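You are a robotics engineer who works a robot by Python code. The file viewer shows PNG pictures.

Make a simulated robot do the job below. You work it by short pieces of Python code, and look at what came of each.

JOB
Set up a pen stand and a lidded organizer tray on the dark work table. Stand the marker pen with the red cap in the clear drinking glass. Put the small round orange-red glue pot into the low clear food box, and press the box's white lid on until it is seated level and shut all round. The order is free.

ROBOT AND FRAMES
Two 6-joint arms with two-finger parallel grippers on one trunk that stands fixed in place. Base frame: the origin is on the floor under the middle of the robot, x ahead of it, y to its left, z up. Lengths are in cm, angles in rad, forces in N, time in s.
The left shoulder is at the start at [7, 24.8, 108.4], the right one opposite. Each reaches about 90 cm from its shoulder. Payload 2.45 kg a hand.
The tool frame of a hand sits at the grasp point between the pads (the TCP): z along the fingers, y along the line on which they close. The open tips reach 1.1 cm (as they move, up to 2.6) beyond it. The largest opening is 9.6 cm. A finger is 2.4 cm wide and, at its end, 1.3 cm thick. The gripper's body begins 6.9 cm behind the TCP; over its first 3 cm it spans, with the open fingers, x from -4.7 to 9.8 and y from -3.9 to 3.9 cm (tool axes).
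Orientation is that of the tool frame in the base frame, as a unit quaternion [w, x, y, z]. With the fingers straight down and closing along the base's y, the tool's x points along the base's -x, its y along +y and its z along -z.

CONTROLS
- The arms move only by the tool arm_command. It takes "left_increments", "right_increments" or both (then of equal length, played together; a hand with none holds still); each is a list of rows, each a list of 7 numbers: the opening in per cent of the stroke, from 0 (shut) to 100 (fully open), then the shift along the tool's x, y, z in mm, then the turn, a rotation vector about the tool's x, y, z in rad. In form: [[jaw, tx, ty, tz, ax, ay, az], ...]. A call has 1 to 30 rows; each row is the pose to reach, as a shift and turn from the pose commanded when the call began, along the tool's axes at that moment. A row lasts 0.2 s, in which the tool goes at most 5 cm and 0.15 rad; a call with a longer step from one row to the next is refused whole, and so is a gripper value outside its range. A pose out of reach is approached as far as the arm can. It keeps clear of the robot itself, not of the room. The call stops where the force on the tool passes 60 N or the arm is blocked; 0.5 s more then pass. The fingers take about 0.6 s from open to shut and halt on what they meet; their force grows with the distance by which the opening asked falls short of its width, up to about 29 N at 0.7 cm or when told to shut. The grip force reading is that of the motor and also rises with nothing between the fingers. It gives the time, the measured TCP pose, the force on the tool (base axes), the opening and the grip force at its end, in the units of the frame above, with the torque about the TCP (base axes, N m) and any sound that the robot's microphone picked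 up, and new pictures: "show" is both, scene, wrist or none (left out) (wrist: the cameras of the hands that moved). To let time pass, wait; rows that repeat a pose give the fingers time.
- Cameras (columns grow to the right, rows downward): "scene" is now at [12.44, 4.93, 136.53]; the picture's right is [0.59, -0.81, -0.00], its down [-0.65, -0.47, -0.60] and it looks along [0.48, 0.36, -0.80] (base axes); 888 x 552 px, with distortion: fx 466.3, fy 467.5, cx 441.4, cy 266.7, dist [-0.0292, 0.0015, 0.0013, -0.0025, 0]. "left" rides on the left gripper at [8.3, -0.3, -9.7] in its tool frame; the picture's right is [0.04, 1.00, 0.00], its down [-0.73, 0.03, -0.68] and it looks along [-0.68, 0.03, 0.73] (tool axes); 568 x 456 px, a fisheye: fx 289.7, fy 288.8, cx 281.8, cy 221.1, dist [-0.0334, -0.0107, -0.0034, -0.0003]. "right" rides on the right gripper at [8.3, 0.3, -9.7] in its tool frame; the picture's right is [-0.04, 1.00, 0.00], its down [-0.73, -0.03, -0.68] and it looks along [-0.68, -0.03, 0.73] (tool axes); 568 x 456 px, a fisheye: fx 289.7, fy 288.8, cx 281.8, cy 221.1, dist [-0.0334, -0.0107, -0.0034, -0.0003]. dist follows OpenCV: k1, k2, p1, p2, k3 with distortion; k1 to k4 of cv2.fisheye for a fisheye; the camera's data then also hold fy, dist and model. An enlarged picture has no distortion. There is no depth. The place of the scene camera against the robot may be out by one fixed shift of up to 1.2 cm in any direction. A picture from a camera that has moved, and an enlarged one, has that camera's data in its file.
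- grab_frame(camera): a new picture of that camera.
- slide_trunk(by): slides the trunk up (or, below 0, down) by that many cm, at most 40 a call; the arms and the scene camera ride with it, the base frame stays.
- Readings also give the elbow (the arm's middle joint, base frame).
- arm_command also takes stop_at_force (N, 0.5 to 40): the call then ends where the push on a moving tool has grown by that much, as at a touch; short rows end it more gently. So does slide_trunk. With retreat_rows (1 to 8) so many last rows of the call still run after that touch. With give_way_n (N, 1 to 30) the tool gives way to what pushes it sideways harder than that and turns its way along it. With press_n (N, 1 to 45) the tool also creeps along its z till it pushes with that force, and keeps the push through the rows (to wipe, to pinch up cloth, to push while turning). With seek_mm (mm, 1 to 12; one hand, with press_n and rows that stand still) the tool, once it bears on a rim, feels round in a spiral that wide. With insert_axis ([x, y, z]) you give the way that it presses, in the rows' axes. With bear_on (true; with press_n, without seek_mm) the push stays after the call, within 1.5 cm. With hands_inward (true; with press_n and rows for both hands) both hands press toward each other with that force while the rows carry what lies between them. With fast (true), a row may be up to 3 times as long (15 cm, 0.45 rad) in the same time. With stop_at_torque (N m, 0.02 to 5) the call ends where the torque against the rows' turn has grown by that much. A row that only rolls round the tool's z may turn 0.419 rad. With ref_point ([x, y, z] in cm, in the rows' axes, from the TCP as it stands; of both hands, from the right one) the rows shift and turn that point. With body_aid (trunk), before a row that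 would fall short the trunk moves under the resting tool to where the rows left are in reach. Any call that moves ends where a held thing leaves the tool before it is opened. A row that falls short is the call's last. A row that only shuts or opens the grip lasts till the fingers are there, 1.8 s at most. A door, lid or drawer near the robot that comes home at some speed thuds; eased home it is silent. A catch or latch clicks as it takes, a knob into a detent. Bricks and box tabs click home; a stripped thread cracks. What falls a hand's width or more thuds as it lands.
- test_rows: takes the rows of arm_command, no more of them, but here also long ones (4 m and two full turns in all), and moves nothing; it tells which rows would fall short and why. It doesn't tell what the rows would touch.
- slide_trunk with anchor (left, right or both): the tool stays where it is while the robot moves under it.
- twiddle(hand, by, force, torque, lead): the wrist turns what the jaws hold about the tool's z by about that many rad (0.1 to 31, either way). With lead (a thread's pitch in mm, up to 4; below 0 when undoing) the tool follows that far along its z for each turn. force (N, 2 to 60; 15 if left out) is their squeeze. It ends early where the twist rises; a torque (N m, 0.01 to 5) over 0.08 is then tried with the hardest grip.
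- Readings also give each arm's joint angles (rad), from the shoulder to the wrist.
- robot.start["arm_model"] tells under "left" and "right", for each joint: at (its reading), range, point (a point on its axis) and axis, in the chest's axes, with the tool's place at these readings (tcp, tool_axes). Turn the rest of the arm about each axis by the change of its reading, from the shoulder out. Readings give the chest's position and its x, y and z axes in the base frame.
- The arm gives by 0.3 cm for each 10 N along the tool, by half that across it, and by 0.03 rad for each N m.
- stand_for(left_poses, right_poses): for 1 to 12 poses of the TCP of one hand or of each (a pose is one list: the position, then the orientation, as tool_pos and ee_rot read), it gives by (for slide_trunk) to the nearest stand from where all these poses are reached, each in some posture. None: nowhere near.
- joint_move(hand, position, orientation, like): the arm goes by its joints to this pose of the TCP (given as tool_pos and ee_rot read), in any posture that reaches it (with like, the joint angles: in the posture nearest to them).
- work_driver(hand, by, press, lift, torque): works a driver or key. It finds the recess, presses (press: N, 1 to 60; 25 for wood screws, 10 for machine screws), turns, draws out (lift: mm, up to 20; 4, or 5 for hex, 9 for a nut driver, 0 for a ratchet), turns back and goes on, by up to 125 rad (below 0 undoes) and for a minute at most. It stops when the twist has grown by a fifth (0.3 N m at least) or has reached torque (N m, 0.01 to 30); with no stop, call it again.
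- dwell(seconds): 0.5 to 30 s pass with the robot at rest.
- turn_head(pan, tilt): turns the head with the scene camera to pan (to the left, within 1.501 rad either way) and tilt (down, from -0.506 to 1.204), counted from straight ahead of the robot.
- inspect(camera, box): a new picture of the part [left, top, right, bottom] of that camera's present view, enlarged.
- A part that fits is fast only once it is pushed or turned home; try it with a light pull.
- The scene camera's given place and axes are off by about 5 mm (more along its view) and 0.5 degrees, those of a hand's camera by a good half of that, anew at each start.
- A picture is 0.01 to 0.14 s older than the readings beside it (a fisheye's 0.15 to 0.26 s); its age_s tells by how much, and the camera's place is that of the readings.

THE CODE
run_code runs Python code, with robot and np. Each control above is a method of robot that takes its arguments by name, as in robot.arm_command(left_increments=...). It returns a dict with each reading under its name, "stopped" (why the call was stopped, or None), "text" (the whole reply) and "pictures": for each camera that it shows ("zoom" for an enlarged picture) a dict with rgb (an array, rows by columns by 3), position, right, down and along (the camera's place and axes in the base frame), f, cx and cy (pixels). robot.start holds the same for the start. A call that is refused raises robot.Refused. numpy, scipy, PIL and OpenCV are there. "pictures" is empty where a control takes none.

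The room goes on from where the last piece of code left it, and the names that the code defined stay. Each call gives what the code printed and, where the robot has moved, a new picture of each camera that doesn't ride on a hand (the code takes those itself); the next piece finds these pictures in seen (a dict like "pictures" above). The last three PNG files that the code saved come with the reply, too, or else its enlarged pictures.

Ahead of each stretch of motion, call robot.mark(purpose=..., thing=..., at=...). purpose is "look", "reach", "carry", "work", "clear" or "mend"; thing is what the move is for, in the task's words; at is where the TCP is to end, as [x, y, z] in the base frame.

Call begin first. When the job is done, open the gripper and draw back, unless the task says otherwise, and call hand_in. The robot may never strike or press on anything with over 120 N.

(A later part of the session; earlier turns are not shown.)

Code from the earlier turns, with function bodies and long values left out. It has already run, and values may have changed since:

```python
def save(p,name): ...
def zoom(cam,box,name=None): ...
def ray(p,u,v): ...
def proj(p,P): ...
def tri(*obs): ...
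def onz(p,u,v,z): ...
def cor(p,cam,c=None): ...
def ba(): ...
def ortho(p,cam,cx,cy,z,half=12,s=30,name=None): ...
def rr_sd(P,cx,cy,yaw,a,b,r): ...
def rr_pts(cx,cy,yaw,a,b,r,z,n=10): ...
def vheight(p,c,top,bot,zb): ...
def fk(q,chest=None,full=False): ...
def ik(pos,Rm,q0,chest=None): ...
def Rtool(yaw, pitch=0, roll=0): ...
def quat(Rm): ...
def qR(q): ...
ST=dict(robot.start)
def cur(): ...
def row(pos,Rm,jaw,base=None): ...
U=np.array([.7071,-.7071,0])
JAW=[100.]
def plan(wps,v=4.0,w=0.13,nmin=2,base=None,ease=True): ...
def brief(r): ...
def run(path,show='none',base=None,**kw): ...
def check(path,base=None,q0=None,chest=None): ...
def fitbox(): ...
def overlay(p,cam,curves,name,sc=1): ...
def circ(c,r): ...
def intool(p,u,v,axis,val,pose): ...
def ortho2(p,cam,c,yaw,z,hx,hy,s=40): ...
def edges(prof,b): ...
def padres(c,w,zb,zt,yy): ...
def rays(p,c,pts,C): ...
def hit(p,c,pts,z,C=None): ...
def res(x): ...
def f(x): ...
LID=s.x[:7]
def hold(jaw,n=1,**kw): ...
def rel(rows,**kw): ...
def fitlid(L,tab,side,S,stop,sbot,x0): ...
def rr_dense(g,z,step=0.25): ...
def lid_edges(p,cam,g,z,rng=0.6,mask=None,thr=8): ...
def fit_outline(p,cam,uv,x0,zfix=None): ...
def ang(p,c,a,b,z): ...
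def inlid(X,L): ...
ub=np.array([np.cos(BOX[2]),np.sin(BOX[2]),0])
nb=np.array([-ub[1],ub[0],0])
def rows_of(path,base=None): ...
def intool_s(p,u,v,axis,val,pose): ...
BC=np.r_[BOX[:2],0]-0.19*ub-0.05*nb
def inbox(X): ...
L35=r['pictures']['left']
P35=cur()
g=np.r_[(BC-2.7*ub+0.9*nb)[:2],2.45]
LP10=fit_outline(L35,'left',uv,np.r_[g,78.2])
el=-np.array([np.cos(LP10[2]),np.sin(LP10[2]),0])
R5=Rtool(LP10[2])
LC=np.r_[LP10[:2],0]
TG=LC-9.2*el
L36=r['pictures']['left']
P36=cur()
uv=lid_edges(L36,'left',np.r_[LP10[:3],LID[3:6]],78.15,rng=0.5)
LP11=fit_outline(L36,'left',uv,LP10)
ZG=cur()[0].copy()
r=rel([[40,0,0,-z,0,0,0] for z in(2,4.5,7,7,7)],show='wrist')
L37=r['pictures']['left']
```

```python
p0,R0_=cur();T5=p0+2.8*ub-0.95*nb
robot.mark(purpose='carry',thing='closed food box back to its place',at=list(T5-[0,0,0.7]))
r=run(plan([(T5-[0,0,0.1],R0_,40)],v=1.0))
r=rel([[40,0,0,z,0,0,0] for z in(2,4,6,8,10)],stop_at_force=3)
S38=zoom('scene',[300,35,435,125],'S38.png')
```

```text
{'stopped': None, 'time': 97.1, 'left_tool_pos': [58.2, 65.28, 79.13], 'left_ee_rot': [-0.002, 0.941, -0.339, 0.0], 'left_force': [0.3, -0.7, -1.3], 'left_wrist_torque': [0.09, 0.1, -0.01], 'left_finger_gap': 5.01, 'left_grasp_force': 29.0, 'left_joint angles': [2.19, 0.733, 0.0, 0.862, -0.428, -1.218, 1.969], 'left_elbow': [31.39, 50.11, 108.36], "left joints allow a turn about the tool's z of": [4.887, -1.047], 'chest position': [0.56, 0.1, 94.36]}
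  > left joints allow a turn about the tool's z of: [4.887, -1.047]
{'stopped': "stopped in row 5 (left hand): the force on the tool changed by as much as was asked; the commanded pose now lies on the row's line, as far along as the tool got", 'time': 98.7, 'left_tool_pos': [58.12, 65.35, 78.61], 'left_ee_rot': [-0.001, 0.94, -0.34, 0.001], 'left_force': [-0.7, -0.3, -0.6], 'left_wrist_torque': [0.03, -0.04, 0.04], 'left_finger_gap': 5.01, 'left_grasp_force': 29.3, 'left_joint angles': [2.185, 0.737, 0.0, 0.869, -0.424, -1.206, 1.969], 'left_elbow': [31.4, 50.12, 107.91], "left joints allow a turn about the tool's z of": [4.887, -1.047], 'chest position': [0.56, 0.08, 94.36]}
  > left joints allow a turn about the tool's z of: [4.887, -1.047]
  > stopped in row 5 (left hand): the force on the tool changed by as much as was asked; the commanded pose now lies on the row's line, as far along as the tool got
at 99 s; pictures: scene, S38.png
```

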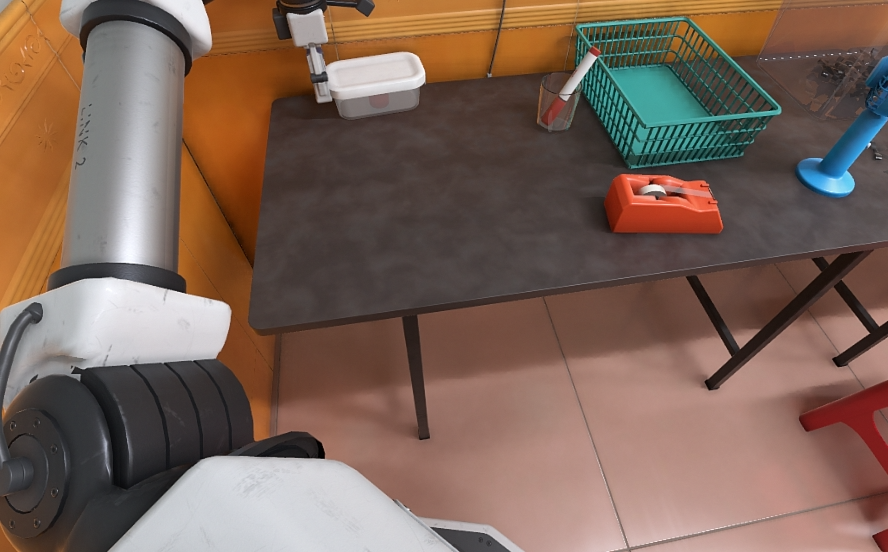

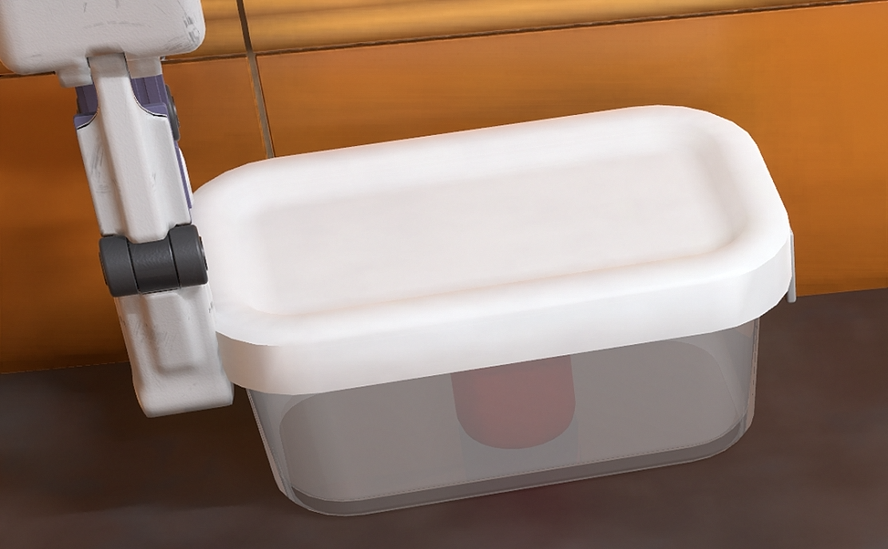

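```python
p0,R0_=cur();END=np.array([52.5,56,90.])
robot.mark(purpose='clear',thing='closed food box',at=list(END))
JAW[0]=68
path=[(p0,R0_,68)]+plan([(p0-1.0*ub+[0,0,1.5],R0_,68),(p0-1.3*ub-0.3*nb+[0,0,6],R0_,70),(END,R0_,100)],v=2.8)
t=robot.test_rows(left_increments=rows_of(path))['text'];print(len(path),t)
q=check(path[-1:]);print((fk(q,ST['chest position'],True)[2][3]@U).round(1))
assert t.startswith('every')
r=run(path)
Fa=zoom('scene',[310,35,435,125],'Fa.png');Fb=zoom('scene',[515,35,625,140],'Fb.png')
```

```text
10 every row is in reach
[52.5 56.  90. ] [ 2.67  0.72  0.    1.36 -0.67 -1.25  2.3 ] 0.0
-19.1
{'stopped': None, 'time': 101.7, 'left_tool_pos': [52.37, 55.74, 90.12], 'left_ee_rot': [-0.004, 0.94, -0.34, 0.001], 'left_force': [-0.4, 0.5, -0.1], 'left_wrist_torque': [-0.01, 0.01, -0.03], 'left_finger_gap': 9.48, 'left_grasp_force': 0.1, 'left_joint angles': [2.69, 0.724, 0.0, 1.391, -0.686, -1.25, 2.327], 'left_elbow': [21.95, 49.73, 118.55], "left joints allow a turn about the tool's z of": [5.236, -0.698], 'chest position': [0.51, 0.06, 94.36]}
  > left joints allow a turn about the tool's z of: [5.236, -0.698]
at 102 s; pictures: scene, Fa.png, Fb.png
```

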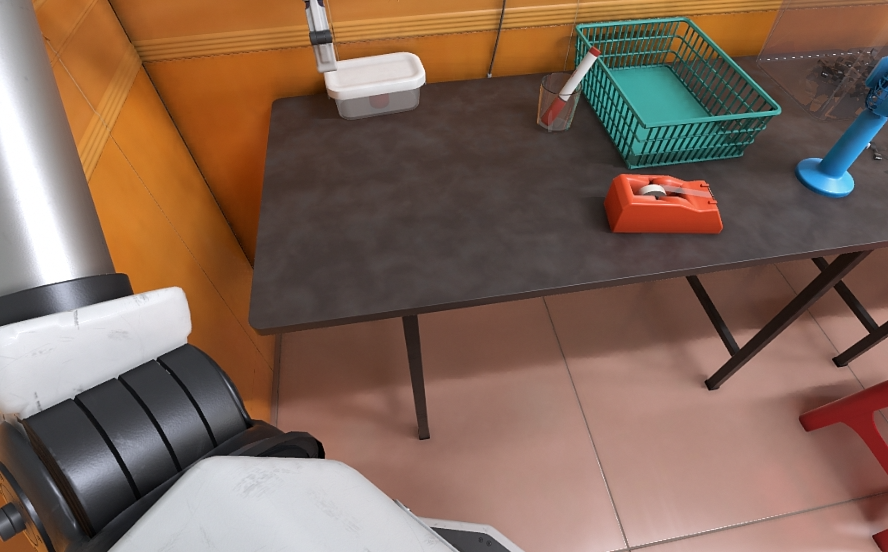

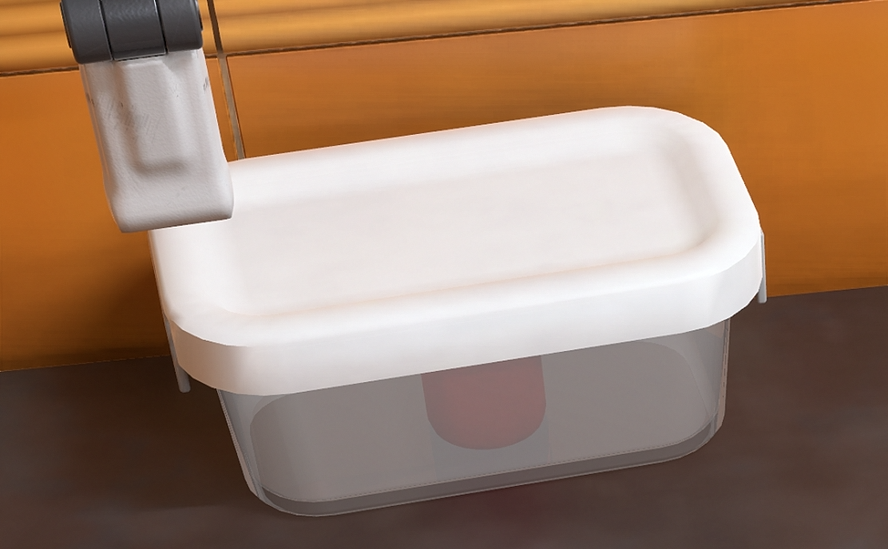

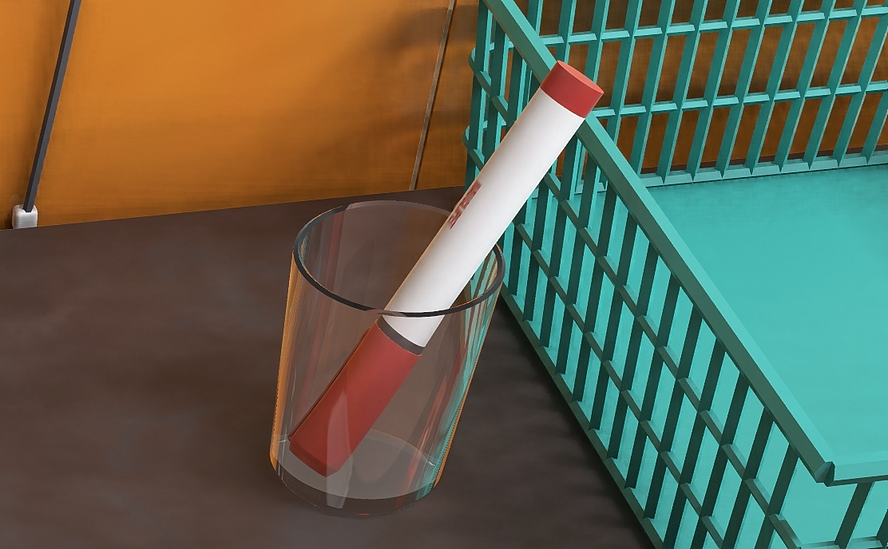

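Request:
hand_in()

```text
Handed in.
```

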